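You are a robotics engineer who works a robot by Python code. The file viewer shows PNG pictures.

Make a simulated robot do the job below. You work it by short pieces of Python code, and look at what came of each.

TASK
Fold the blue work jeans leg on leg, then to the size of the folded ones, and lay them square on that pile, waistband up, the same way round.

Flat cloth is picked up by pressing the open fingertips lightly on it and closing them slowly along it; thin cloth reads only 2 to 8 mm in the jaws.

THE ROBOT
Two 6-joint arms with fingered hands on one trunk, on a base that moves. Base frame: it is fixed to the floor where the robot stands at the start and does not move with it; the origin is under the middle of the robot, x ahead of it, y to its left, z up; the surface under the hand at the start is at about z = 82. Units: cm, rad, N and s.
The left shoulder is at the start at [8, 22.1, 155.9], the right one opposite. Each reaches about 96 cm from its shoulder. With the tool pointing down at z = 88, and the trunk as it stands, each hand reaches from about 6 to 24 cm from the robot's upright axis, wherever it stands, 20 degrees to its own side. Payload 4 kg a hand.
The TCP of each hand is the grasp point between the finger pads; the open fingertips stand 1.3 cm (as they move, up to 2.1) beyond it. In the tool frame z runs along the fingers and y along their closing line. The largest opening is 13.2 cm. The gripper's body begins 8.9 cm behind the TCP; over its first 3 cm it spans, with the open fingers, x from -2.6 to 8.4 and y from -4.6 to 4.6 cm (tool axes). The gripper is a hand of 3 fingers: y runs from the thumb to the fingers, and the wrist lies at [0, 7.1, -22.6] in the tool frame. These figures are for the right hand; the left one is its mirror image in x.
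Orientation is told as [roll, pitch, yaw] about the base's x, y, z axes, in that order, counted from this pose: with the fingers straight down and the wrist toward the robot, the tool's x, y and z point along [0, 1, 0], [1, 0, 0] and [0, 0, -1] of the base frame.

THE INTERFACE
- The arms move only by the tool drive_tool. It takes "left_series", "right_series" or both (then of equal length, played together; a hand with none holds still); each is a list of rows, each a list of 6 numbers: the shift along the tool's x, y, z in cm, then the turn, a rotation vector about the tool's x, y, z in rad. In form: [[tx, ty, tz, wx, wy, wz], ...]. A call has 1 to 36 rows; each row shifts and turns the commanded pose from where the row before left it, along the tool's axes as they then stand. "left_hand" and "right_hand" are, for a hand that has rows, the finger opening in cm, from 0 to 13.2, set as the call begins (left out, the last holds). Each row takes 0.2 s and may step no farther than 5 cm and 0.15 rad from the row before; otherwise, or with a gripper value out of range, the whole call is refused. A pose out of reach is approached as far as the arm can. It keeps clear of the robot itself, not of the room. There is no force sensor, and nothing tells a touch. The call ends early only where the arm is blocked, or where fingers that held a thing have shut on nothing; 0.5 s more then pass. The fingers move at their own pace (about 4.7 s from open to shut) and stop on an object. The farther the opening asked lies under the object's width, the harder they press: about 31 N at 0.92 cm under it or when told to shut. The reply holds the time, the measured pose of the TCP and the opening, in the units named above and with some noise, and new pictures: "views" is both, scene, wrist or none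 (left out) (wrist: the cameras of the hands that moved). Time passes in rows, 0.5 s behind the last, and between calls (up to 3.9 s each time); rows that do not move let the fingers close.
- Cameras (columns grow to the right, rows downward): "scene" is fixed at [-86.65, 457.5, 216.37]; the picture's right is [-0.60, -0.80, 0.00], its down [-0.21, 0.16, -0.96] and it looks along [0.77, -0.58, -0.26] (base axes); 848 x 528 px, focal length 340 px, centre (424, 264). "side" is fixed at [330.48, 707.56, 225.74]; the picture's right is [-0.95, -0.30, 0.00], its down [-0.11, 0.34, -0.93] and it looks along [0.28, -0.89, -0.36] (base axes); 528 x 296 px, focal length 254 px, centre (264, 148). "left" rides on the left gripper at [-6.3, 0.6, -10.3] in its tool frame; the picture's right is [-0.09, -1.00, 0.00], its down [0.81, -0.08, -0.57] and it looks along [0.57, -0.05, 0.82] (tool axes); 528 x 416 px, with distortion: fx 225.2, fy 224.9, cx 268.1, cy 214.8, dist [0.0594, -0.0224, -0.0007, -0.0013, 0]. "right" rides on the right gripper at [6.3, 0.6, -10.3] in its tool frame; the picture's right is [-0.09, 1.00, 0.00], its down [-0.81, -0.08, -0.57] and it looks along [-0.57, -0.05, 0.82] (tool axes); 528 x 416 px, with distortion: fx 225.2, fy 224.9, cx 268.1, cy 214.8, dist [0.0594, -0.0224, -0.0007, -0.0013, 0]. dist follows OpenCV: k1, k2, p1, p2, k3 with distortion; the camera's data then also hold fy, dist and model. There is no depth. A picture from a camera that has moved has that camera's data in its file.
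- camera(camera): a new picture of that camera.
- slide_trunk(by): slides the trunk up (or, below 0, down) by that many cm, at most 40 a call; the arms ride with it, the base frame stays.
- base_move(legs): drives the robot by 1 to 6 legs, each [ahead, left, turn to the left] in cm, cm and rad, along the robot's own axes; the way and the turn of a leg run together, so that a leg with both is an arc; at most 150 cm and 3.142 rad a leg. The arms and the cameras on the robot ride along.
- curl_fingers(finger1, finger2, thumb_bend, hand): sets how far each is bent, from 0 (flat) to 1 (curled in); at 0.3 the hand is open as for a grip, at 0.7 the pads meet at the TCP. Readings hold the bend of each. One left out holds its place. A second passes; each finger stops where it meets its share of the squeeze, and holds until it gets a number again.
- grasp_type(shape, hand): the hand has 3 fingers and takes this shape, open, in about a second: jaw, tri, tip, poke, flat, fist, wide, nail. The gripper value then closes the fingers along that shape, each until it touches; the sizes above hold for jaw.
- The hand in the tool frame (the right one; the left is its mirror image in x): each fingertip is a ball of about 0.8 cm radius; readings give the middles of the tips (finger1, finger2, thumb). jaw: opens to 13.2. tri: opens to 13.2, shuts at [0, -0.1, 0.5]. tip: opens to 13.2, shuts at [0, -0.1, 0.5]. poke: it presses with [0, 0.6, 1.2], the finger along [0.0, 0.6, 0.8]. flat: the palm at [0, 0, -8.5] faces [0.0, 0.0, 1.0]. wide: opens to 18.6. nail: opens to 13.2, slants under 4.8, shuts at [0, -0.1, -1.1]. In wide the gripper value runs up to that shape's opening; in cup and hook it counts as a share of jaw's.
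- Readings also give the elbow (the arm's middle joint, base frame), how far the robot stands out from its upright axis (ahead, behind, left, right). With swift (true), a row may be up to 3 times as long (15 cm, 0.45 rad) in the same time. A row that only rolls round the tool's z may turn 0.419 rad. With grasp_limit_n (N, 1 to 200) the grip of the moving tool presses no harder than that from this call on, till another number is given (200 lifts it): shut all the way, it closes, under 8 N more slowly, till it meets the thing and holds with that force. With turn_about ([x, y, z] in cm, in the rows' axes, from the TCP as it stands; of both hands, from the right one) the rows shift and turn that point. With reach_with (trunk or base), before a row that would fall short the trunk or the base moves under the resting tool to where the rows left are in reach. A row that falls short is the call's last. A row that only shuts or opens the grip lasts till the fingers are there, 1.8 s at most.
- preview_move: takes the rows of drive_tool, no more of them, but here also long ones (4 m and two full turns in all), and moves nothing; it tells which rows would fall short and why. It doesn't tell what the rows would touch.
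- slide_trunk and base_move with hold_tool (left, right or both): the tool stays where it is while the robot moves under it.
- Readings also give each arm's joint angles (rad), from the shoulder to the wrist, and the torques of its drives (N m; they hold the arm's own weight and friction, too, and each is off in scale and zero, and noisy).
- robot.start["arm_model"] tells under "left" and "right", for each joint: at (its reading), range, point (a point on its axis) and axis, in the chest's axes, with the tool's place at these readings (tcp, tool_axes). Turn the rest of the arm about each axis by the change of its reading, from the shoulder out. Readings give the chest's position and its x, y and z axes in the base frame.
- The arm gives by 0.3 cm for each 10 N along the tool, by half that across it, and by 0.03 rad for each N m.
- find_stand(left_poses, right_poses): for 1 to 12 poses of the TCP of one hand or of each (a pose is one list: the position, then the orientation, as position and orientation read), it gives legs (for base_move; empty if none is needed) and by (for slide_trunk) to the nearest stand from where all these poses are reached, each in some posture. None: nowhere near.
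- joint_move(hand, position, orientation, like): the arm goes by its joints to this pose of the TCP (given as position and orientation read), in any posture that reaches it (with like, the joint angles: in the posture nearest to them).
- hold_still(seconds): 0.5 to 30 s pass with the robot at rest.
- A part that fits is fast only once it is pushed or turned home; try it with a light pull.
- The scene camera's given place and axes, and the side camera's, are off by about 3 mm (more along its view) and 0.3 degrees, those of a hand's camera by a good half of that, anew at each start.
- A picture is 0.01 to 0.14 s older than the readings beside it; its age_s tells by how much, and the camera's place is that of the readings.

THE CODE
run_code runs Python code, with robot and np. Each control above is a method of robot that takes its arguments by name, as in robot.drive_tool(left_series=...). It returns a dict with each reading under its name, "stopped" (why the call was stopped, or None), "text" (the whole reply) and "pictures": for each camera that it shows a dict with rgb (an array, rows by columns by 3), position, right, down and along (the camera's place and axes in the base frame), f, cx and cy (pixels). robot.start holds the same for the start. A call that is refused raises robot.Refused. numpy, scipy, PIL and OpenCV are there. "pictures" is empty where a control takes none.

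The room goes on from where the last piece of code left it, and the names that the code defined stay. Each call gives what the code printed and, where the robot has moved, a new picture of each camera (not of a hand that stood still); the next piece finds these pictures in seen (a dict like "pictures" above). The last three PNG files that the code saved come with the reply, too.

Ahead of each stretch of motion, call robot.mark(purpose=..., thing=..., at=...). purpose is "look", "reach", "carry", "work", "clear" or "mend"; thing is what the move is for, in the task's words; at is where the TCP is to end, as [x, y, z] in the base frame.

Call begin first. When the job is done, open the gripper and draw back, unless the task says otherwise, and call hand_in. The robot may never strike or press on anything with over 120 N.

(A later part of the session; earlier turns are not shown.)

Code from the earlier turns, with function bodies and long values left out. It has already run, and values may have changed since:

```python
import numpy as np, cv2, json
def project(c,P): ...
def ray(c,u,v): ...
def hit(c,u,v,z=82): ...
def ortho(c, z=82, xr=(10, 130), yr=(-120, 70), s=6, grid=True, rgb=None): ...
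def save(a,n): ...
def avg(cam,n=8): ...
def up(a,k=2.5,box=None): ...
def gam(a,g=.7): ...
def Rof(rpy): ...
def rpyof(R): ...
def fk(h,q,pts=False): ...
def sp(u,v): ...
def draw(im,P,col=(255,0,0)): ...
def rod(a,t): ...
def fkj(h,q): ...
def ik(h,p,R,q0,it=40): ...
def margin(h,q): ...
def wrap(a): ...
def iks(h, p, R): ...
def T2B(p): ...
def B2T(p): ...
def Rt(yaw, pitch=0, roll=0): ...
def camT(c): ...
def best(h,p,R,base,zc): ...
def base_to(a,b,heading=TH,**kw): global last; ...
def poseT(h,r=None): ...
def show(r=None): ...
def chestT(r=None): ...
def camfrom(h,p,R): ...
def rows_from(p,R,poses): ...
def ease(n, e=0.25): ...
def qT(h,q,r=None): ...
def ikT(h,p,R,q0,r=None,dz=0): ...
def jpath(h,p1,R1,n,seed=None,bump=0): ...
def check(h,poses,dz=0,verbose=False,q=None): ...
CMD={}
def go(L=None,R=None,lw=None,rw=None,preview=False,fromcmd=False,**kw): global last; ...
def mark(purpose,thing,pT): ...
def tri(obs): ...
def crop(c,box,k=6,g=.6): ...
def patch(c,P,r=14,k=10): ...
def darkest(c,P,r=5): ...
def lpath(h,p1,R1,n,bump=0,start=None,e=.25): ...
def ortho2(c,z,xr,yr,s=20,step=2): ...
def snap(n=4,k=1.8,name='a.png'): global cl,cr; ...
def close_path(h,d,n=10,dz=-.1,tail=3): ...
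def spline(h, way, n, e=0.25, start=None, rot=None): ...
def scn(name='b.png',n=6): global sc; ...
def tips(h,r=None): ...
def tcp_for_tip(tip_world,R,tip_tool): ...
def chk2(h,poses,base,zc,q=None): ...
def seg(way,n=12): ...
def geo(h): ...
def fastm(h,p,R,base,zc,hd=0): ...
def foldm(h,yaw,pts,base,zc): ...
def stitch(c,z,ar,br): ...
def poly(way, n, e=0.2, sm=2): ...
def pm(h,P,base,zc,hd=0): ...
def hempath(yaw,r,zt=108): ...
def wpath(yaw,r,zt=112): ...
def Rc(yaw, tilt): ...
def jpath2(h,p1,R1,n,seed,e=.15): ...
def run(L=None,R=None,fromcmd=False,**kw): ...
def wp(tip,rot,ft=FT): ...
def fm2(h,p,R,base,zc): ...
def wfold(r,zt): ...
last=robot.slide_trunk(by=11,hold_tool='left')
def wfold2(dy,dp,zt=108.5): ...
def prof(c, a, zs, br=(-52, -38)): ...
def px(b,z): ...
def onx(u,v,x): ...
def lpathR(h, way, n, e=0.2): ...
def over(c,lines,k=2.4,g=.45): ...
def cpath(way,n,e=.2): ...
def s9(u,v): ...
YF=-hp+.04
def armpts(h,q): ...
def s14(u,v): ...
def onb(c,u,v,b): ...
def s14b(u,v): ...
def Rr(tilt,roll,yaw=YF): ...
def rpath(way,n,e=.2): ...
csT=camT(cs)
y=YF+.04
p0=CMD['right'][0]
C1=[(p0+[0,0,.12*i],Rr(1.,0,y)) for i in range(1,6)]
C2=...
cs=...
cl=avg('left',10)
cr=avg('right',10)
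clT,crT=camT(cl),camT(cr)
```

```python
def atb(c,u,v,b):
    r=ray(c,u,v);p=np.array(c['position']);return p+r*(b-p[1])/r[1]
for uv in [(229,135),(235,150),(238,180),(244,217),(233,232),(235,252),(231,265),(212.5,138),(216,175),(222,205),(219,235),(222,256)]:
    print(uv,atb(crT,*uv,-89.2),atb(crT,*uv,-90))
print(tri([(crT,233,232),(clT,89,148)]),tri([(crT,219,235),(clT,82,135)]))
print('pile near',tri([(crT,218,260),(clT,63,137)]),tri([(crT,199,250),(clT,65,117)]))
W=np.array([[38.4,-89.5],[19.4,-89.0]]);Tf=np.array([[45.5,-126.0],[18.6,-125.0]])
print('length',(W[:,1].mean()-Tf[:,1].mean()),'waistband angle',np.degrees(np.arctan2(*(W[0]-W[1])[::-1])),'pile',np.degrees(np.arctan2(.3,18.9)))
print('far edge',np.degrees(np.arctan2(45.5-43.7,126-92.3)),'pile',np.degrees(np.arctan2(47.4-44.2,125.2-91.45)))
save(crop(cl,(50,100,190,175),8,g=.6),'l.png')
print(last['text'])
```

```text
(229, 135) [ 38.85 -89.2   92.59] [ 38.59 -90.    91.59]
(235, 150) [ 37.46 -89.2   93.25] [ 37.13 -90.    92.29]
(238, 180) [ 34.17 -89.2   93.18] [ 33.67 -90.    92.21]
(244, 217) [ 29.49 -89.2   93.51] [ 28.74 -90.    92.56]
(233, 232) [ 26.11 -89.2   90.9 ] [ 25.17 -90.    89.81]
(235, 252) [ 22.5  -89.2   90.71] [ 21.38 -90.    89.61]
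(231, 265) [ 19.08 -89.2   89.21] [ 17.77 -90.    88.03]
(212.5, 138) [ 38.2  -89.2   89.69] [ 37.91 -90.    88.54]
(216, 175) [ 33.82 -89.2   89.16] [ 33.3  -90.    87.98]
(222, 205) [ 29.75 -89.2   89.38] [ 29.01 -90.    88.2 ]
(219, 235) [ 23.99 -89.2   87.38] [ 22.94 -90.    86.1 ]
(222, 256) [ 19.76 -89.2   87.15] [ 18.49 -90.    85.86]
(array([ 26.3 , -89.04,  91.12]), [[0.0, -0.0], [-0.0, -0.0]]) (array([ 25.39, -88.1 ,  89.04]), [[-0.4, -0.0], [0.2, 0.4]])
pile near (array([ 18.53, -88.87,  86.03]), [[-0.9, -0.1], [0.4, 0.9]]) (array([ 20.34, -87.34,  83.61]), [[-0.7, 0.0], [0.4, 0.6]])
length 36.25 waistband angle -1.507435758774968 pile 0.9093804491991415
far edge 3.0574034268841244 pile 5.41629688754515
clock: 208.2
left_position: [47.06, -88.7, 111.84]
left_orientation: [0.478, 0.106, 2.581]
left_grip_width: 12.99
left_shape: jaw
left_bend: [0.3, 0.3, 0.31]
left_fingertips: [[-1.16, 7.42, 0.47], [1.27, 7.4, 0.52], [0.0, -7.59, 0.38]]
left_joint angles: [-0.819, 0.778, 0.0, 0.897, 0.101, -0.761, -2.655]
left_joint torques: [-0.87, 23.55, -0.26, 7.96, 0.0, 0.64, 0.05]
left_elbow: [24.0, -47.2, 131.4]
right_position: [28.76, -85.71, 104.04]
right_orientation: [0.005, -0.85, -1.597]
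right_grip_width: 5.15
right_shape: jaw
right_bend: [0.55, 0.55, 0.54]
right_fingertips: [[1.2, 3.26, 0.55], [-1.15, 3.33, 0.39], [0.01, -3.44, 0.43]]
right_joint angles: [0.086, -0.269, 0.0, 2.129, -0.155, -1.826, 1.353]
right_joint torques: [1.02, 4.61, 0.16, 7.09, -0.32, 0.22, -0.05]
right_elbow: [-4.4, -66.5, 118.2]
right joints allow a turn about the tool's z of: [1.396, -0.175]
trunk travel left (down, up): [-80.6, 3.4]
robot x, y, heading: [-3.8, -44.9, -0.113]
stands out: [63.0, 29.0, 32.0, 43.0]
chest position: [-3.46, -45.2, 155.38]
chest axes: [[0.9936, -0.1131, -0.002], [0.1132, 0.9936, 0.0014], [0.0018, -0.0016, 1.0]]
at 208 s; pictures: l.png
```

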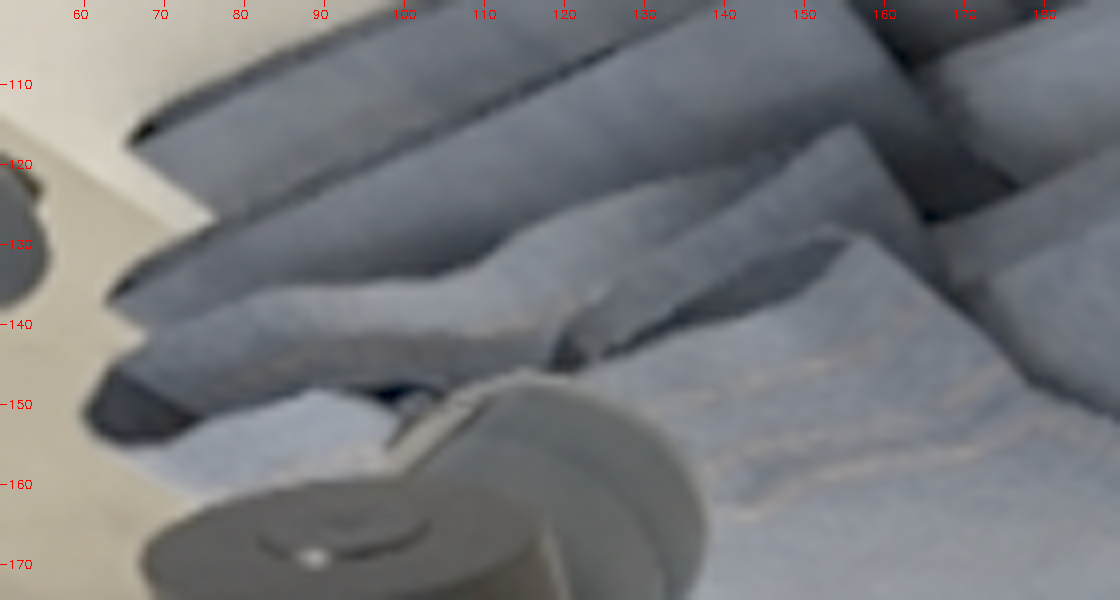

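```python
y=YF+.04
p0=CMD['right'][0]
D=rpath([(p0,(.85,0,y)),((33.0,-90.0,102.0),(.88,0,y)),((30.0,-94.6,97.8),(.9,0,y)),((29.8,-95.2,94.6),(.9,0,y)),((29.8,-95.2,92.4),(.9,0,y))],14)
D=D+[D[-1]]*2
check('right',D)
for p,R in D[::2]: print(p,p+R@np.array([0,-3.44,.43]))
mark('work','waistband of the blue work jeans, patted flat',(29.8,-95.2,92.4))
if run(R=D,fromcmd=True):
    cl=avg('left',4); cr=avg('right',4)
    save(crop(cl,(40,60,300,250),4),'l.png'); save(gam(up(cr['rgb'],2)),'r.png')
    print(tips('right'))
```

```text
right min margin 0.19 at row 0 max dq 0.11 end q [ 0.64 -0.34  1.82 -0.16 -1.35  0.87] min z 92.4
[ 37.42 -82.94 103.85] [ 37.26 -81.01 100.98]
[ 34.53 -87.59 102.9 ] [ 34.37 -85.71  99.99]
[ 31.68 -92.03 100.72] [ 31.53 -90.2   97.78]
[ 30.  -94.6  97.8] [ 29.86 -92.8   94.84]
[ 29.72 -95.23  95.5 ] [ 29.57 -93.44  92.54]
[ 29.84 -95.18  93.82] [ 29.7  -93.38  90.85]
[ 29.81 -95.19  92.62] [ 29.67 -93.4   89.66]
[ 29.8 -95.2  92.4] [ 29.66 -93.4   89.44]
right 16 max step 3.25 0.01
every row is in reach
right fingertips at the last pose, as now bent (base frame): [[20.3, -100.4, 94.7], [17.9, -100.4, 94.7], [19.2, -96.2, 89.5]]
t 211.9 stopped None base [  1.2  -45.04] -0.002 chest z 155.38
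  left [ 56.55 -82.89 111.88] [0.48 0.11 2.69] w 12.99 q [-0.82  0.78  0.89  0.1  -0.76 -2.65] tau [-1.22 23.31  7.63  0.04  0.68  0.09]
  right [ 29.95 -95.12  92.67] [ 0.   -0.89 -1.49] w 4.85 q [ 0.65 -0.35  1.84 -0.15 -1.36  0.86] tau [ 1.07  1.08  4.43  0.13 -0.14 -0.03]
[[ 31.35 -97.48  94.87]
 [ 29.   -97.6   95.02]
 [ 29.76 -93.55  90.  ]]
at 213 s; pictures: scene, right, side, l.png, r.png
```

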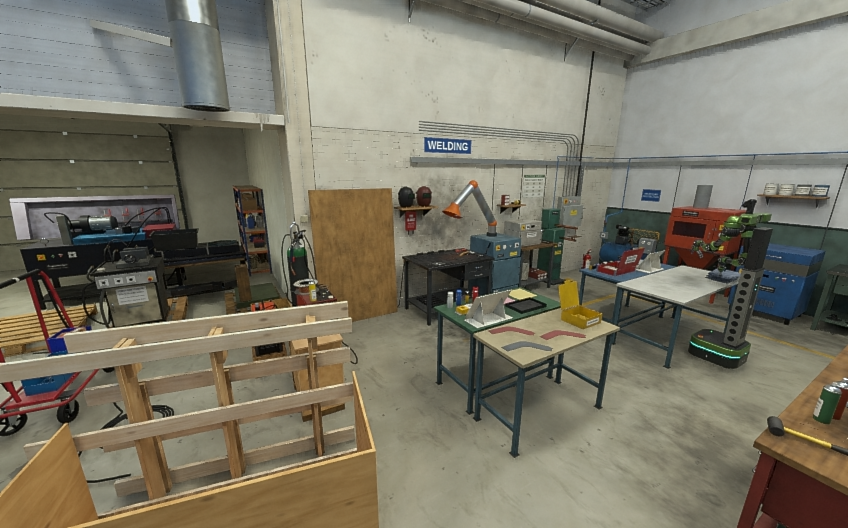

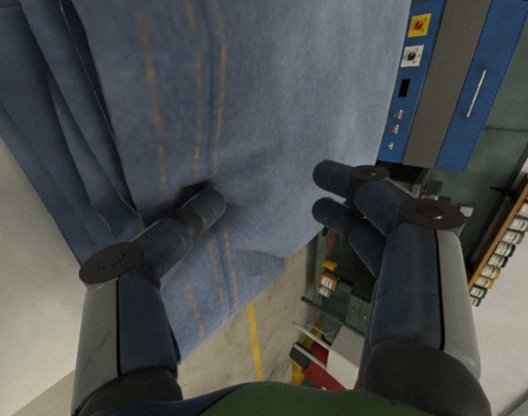

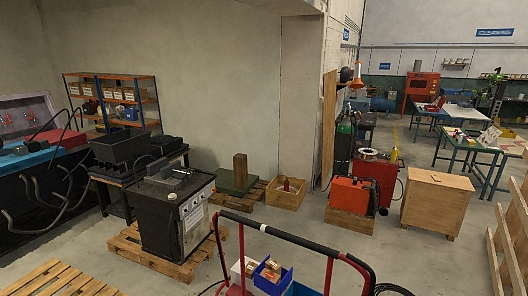

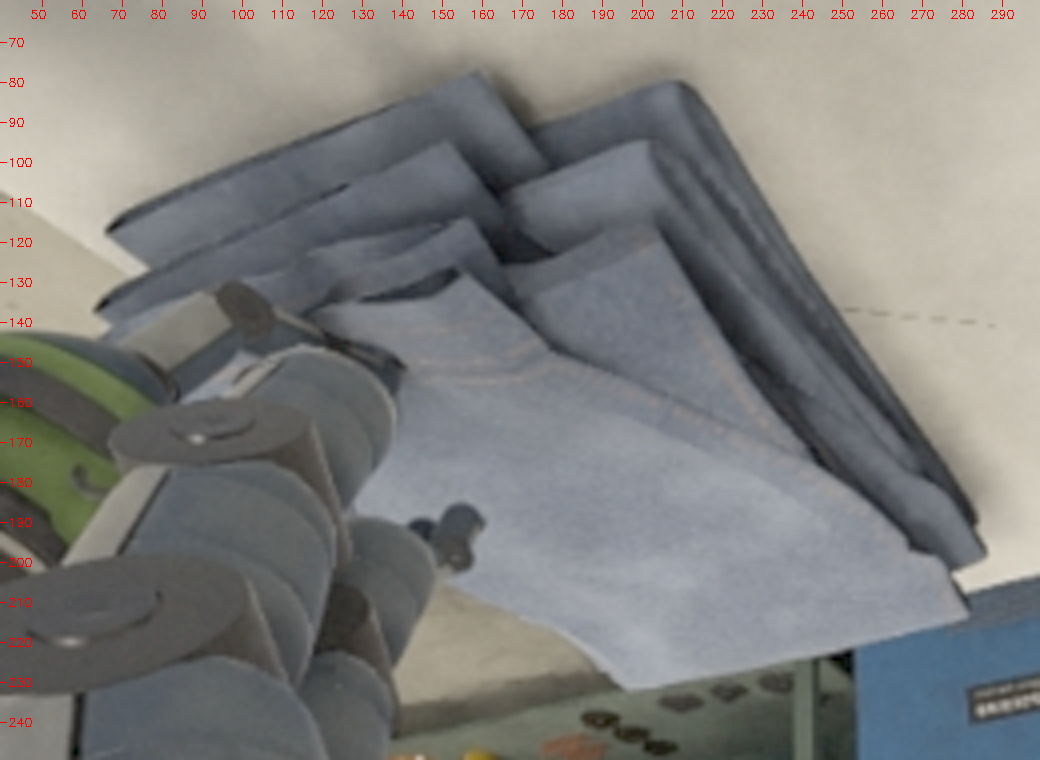

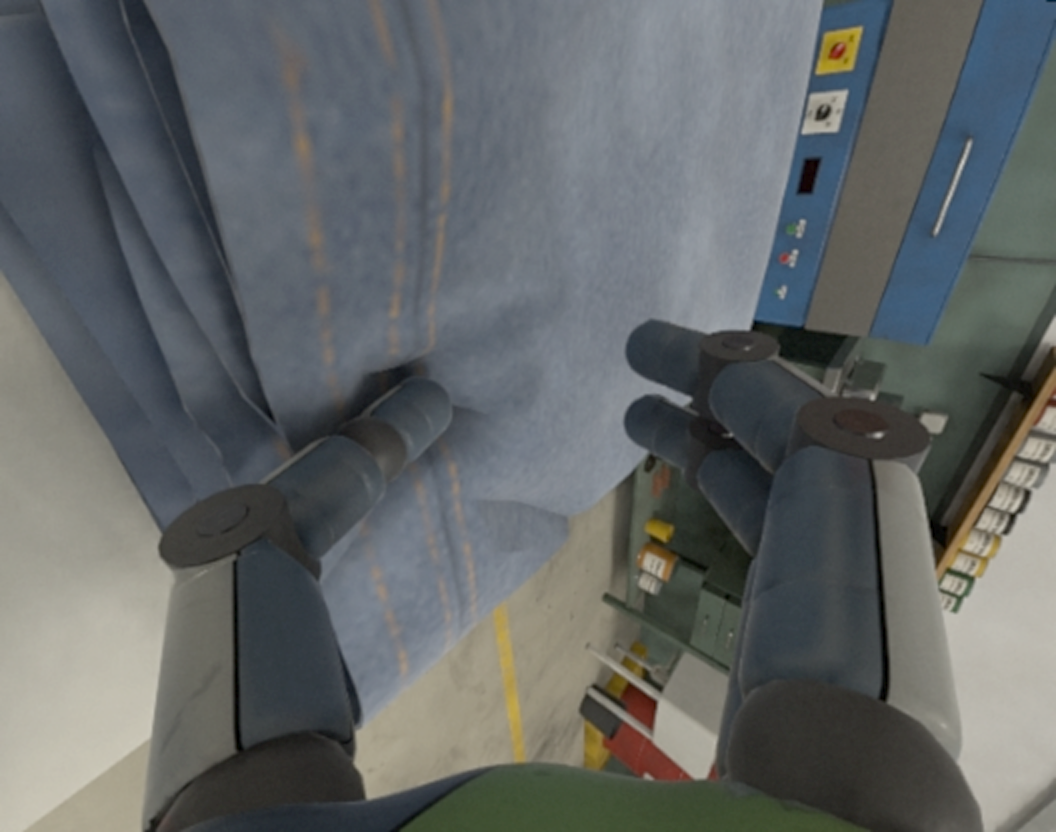

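```python
p0=CMD['right'][0]
E=rpath([(p0,(.9,0,y)),((30.0,-94.6,98.5),(.9,0,y)),((33.0,-89.5,104.5),(.9,0,y)),((38,-81,108),(.9,0,y))],14,e=.12)
check('right',E)
for p,R in E[:5]: print(p)
mark('clear','blue work jeans on the pile',(38,-81,108))
if run(R=E,fromcmd=True,rw=13.2):
    cl=avg('left',8); cr=avg('right',8); cs=avg('scene',8)
    save(crop(cl,(40,60,300,250),4),'l.png'); save(crop(cr,(140,40,380,290),4.2,g=.75),'r.png')
    save(crop(cs,(690,245,750,290),16),'s.png')
    print(tips('right'),tips('left'))
```

```text
right min margin 0.07 at row 13 max dq 0.08 end q [ 0.02 -0.24  2.19 -0.21 -1.93  1.39] min z 93.0
[ 29.76 -95.24  93.02]
[ 29.68 -95.29  94.41]
[ 29.68 -95.23  95.82]
[ 29.78 -95.    97.25]
[ 30.05 -94.51  98.72]
right 14 max step 2.53 0.0
every row is in reach
right fingertips at the last pose, as now bent (base frame): [[29.9, -87.2, 110.3], [27.5, -87.1, 110.3], [28.8, -83.0, 105.2]]
t 216.2 stopped None base [  1.2  -45.04] -0.002 chest z 155.38
  left [ 56.61 -82.94 111.85] [0.48 0.11 2.69] w 12.99 q [-0.82  0.78  0.9   0.1  -0.76 -2.65] tau [-1.61 23.09  7.92 -0.02  0.55  0.14]
  right [ 38.05 -80.92 107.97] [ 0.   -0.9  -1.49] w 13.18 q [ 0.01 -0.25  2.21 -0.22 -1.93  1.4 ] tau [ 0.5   4.73  7.41 -0.28  0.04  0.  ]
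[[ 39.66 -85.74 113.49]
 [ 37.21 -86.   113.46]
 [ 37.69 -76.58 101.83]] [[ 50.41 -79.05 110.11]
 [ 49.37 -80.97 111.18]
 [ 63.36 -86.39 112.33]]
at 216 s; pictures: scene, right, side, l.png, r.png, s.png
```

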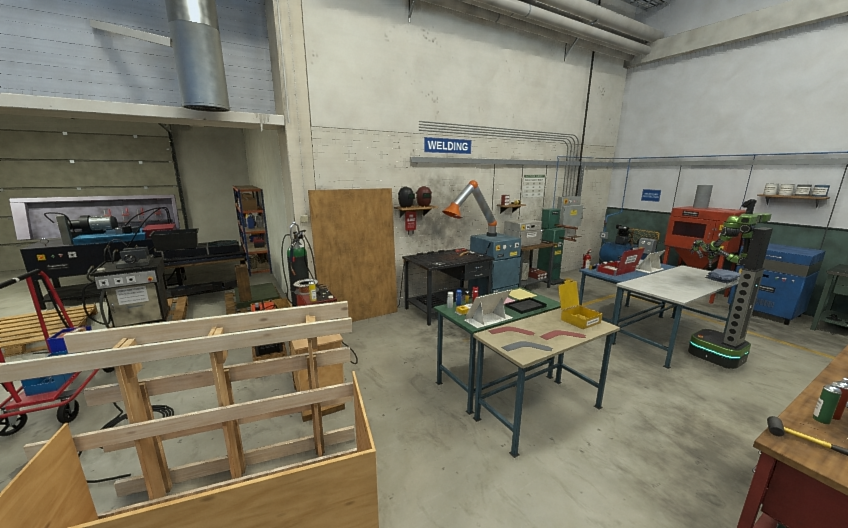

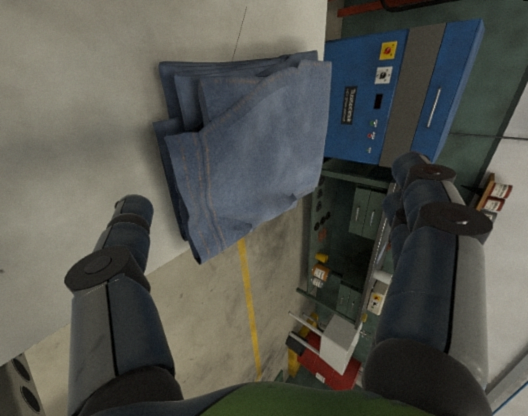

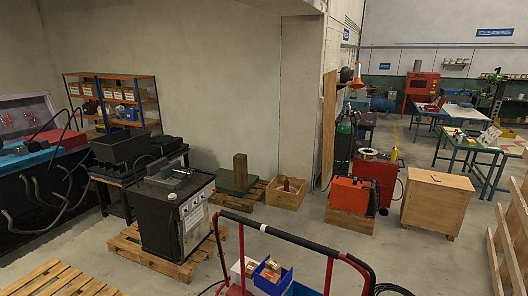

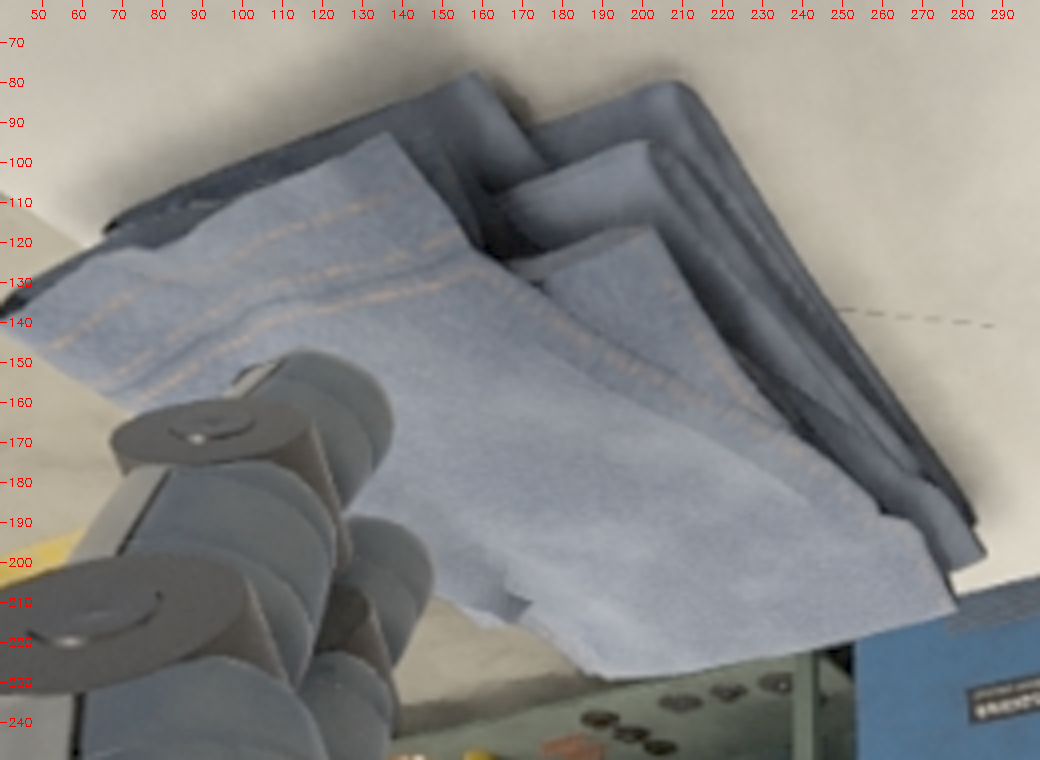

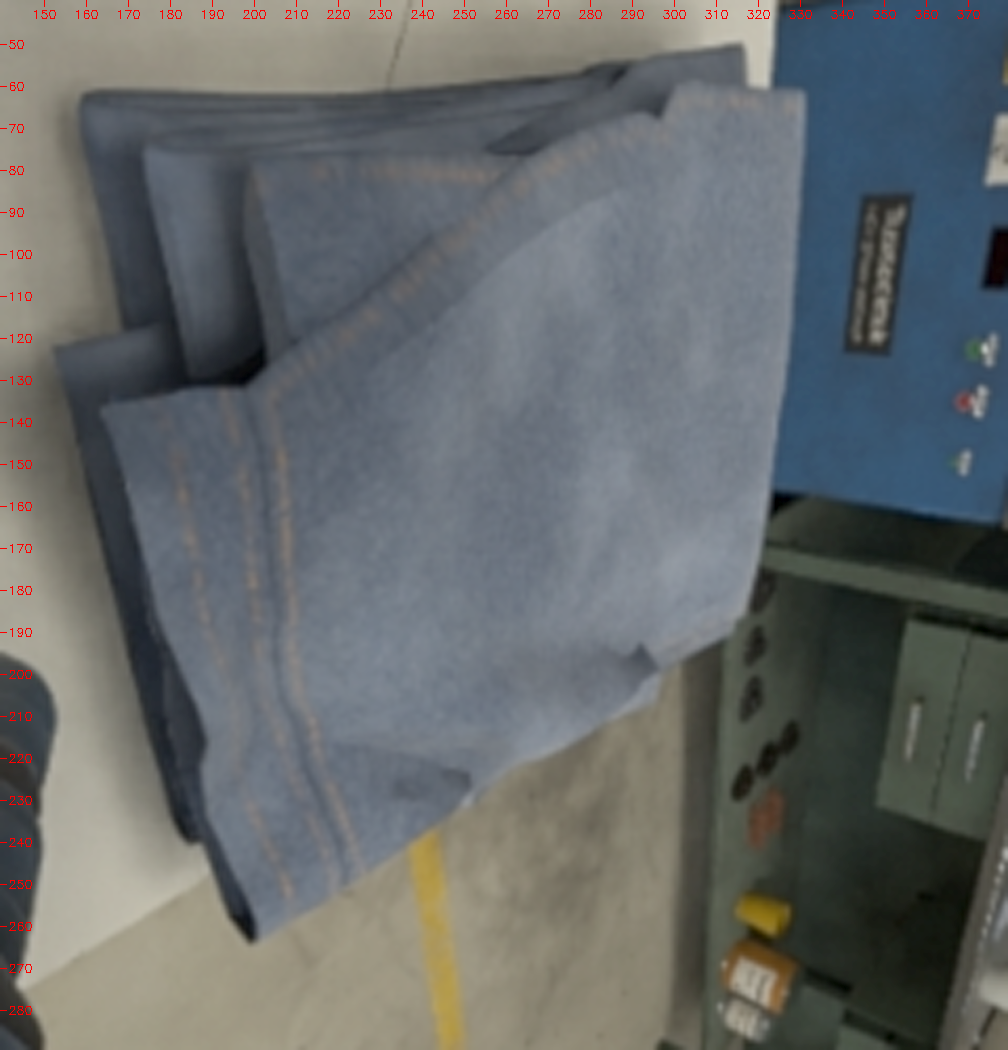

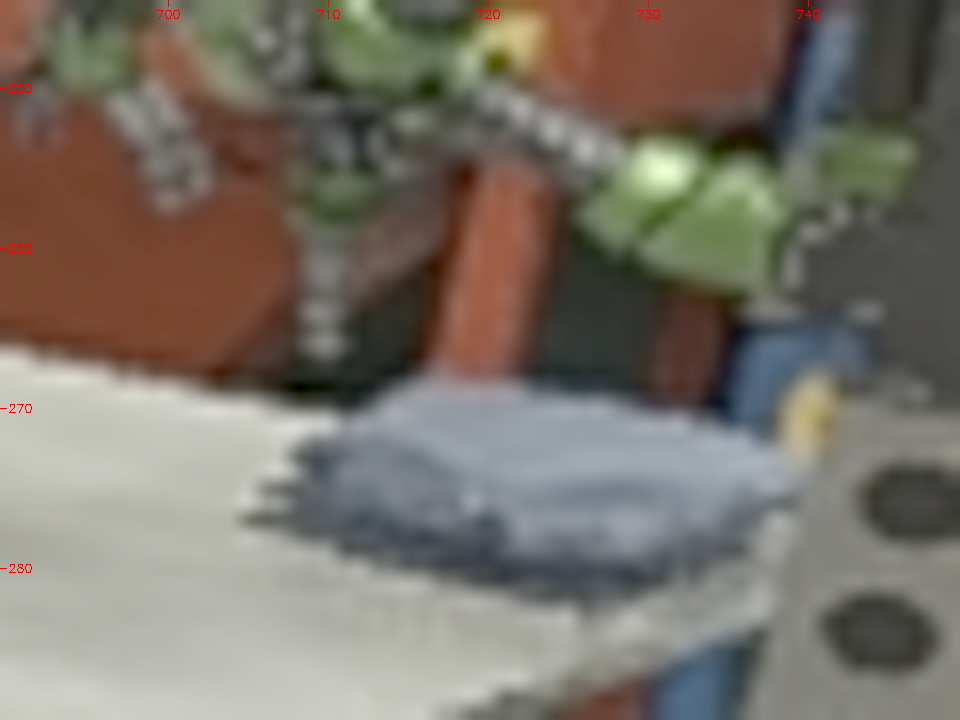

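```python
clT,crT=camT(cl),camT(cr)
for nm,(ur,ul) in dict(waist_far_top=((163.5,136),(136,92)),knee=((199,78),(202,116)),thighfar=((331,61),(278.5,212)),waist_near_top=((200,263),(38,139)),thighnear=((316,187),(191,229)),notch=((297,67),(259,188)),
   pile_knee=((174,74),(201,95)),pile_thigh=((316,50),(286,199)),pile_low_wfar=((152.5,121),(157,77)),seam=((198,131),(157,121)),kink=((188,218),(80,122)),dent=((292,193),(172,210))).items():
    print(nm,tri([(crT,*ur),(clT,*ul)]))
save(ortho2(crT,90.5,(12,54),(-132,-78),18),'o.png')
save(ortho2(clT,90.5,(12,54),(-132,-78),18),'o2.png')
save(crop(cl,(20,60,190,175),6,g=.5),'l.png')
```

```text
waist_far_top (array([ 38.26, -86.12,  88.64]), [[-1.0, -0.0], [0.5, 0.9]])
knee (array([ 43.65, -92.74,  88.21]), [[-0.6, -0.1], [0.2, 0.5]])
thighfar (array([  45.36, -123.67,   90.46]), [[0.6, 0.1], [-0.0, -0.4]])
waist_near_top (array([ 19.13, -86.07,  89.21]), [[-0.5, 0.1], [0.4, 0.5]])
thighnear (array([  18.27, -123.03,   89.78]), [[0.4, 0.1], [-0.0, -0.4]])
notch (array([  44.57, -112.5 ,   89.54]), [[-0.0, -0.0], [0.0, 0.0]])
pile_knee (array([ 44.12, -91.5 ,  85.17]), [[-0.1, -0.0], [0.0, 0.1]])
pile_thigh (array([  47.47, -124.95,   86.3 ]), [[0.7, 0.1], [-0.0, -0.5]])
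pile_low_wfar (array([ 39.22, -87.76,  83.67]), [[-1.2, -0.0], [0.5, 1.1]])
seam (array([ 38.32, -89.8 ,  90.04]), [[-0.8, -0.1], [0.3, 0.7]])
kink (array([ 26.92, -86.6 ,  88.37]), [[0.2, -0.0], [-0.1, -0.1]])
dent (array([  20.6 , -112.51,   89.08]), [[0.3, 0.1], [-0.0, -0.2]])
at 216 s; pictures: o.png, o2.png, l.png
```

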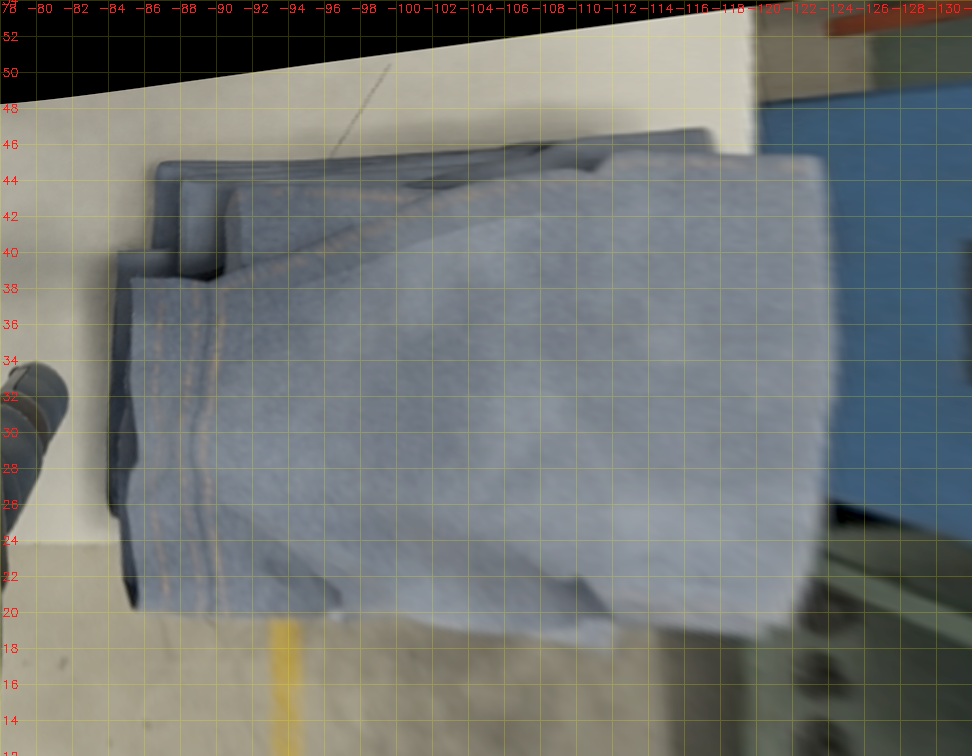

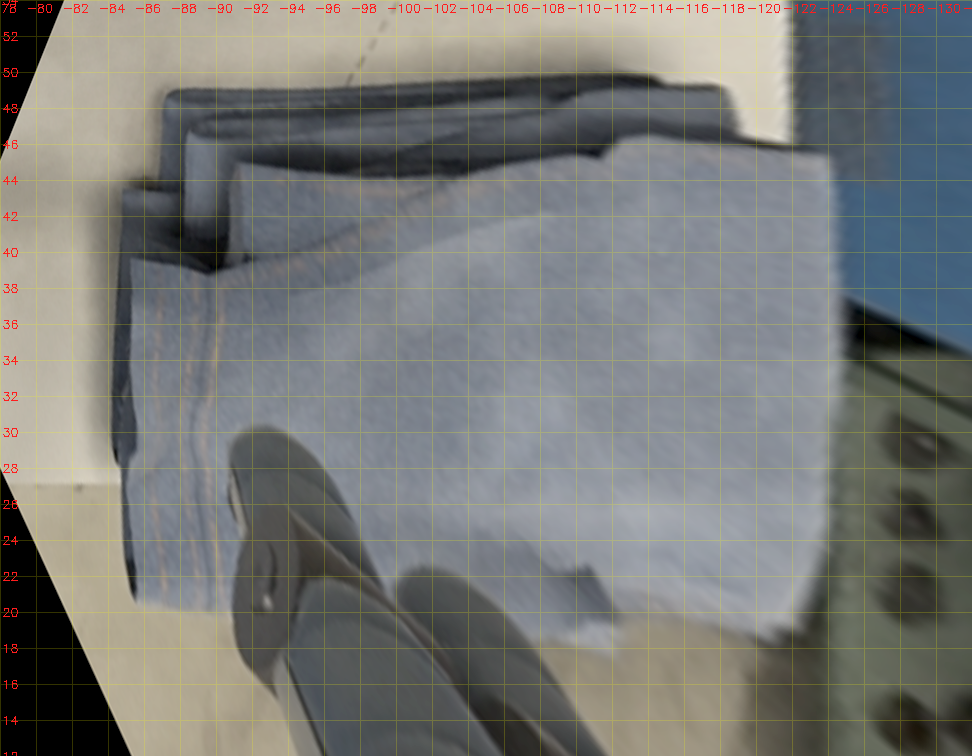

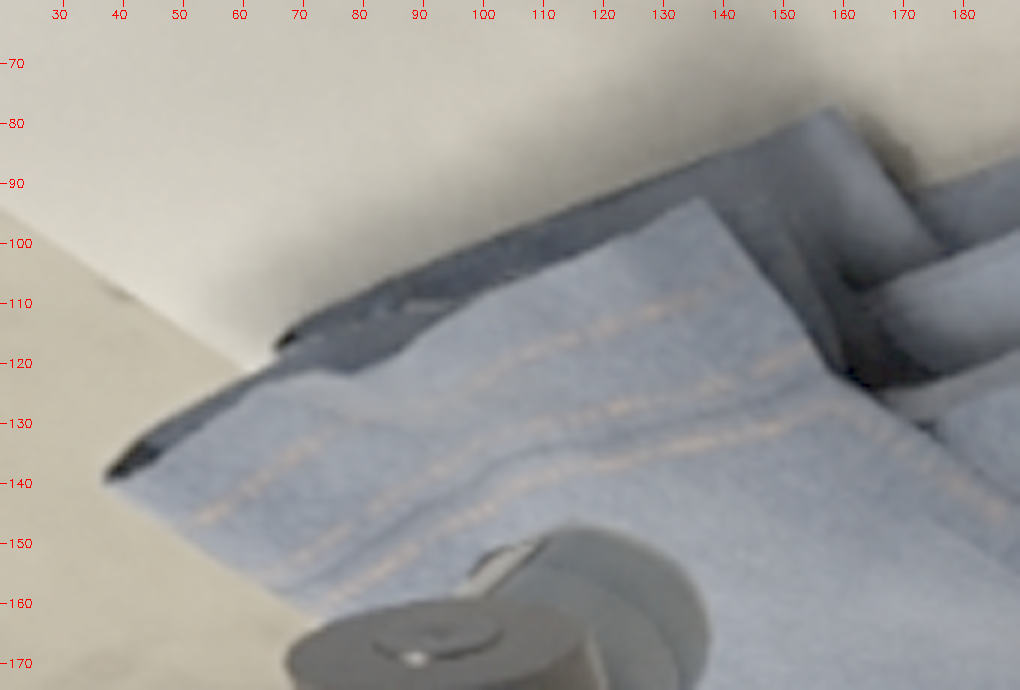

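```python
cl2=avg('left',8); cr2=avg('right',8)
for nm,a,b_,box in (('left',cl,cl2,(30,70,290,235)),('right',cr,cr2,(150,45,335,268))):
    g=lambda c:cv2.cvtColor(c['rgb'],cv2.COLOR_RGB2GRAY)
    fl=cv2.calcOpticalFlowFarneback(g(a),g(b_),None,.5,3,15,3,5,1.2,0)[box[1]:box[3],box[0]:box[2]]
    m=np.linalg.norm(fl,axis=2);print(nm,'shift px: median',np.median(m).round(2),'99%',np.percentile(m,99).round(2))
save(gam(up(cr2['rgb'],2),.8),'r.png')
print('nearest fingertip to the jeans',min(np.linalg.norm(t-np.clip(t,[18,-125,86],[46,-86,91])) for h in ('left','right') for t in tips(h)).round(1),last['left_grip_width'],last['right_grip_width'])
```

```text
left shift px: median 0.05 99% 0.22
right shift px: median 0.05 99% 0.23
nearest fingertip to the jeans 14.4 12.99 13.18
at 216 s; pictures: r.png
```

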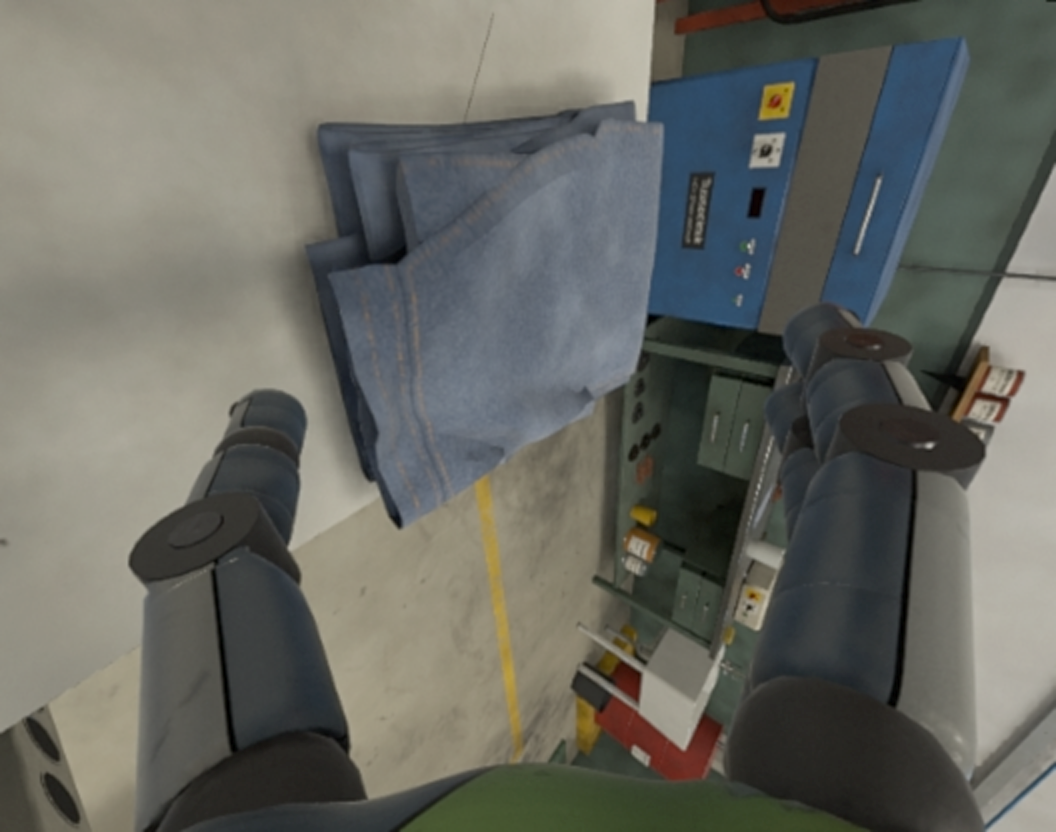

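Request:
hand_in()

```text
Handed in.
```

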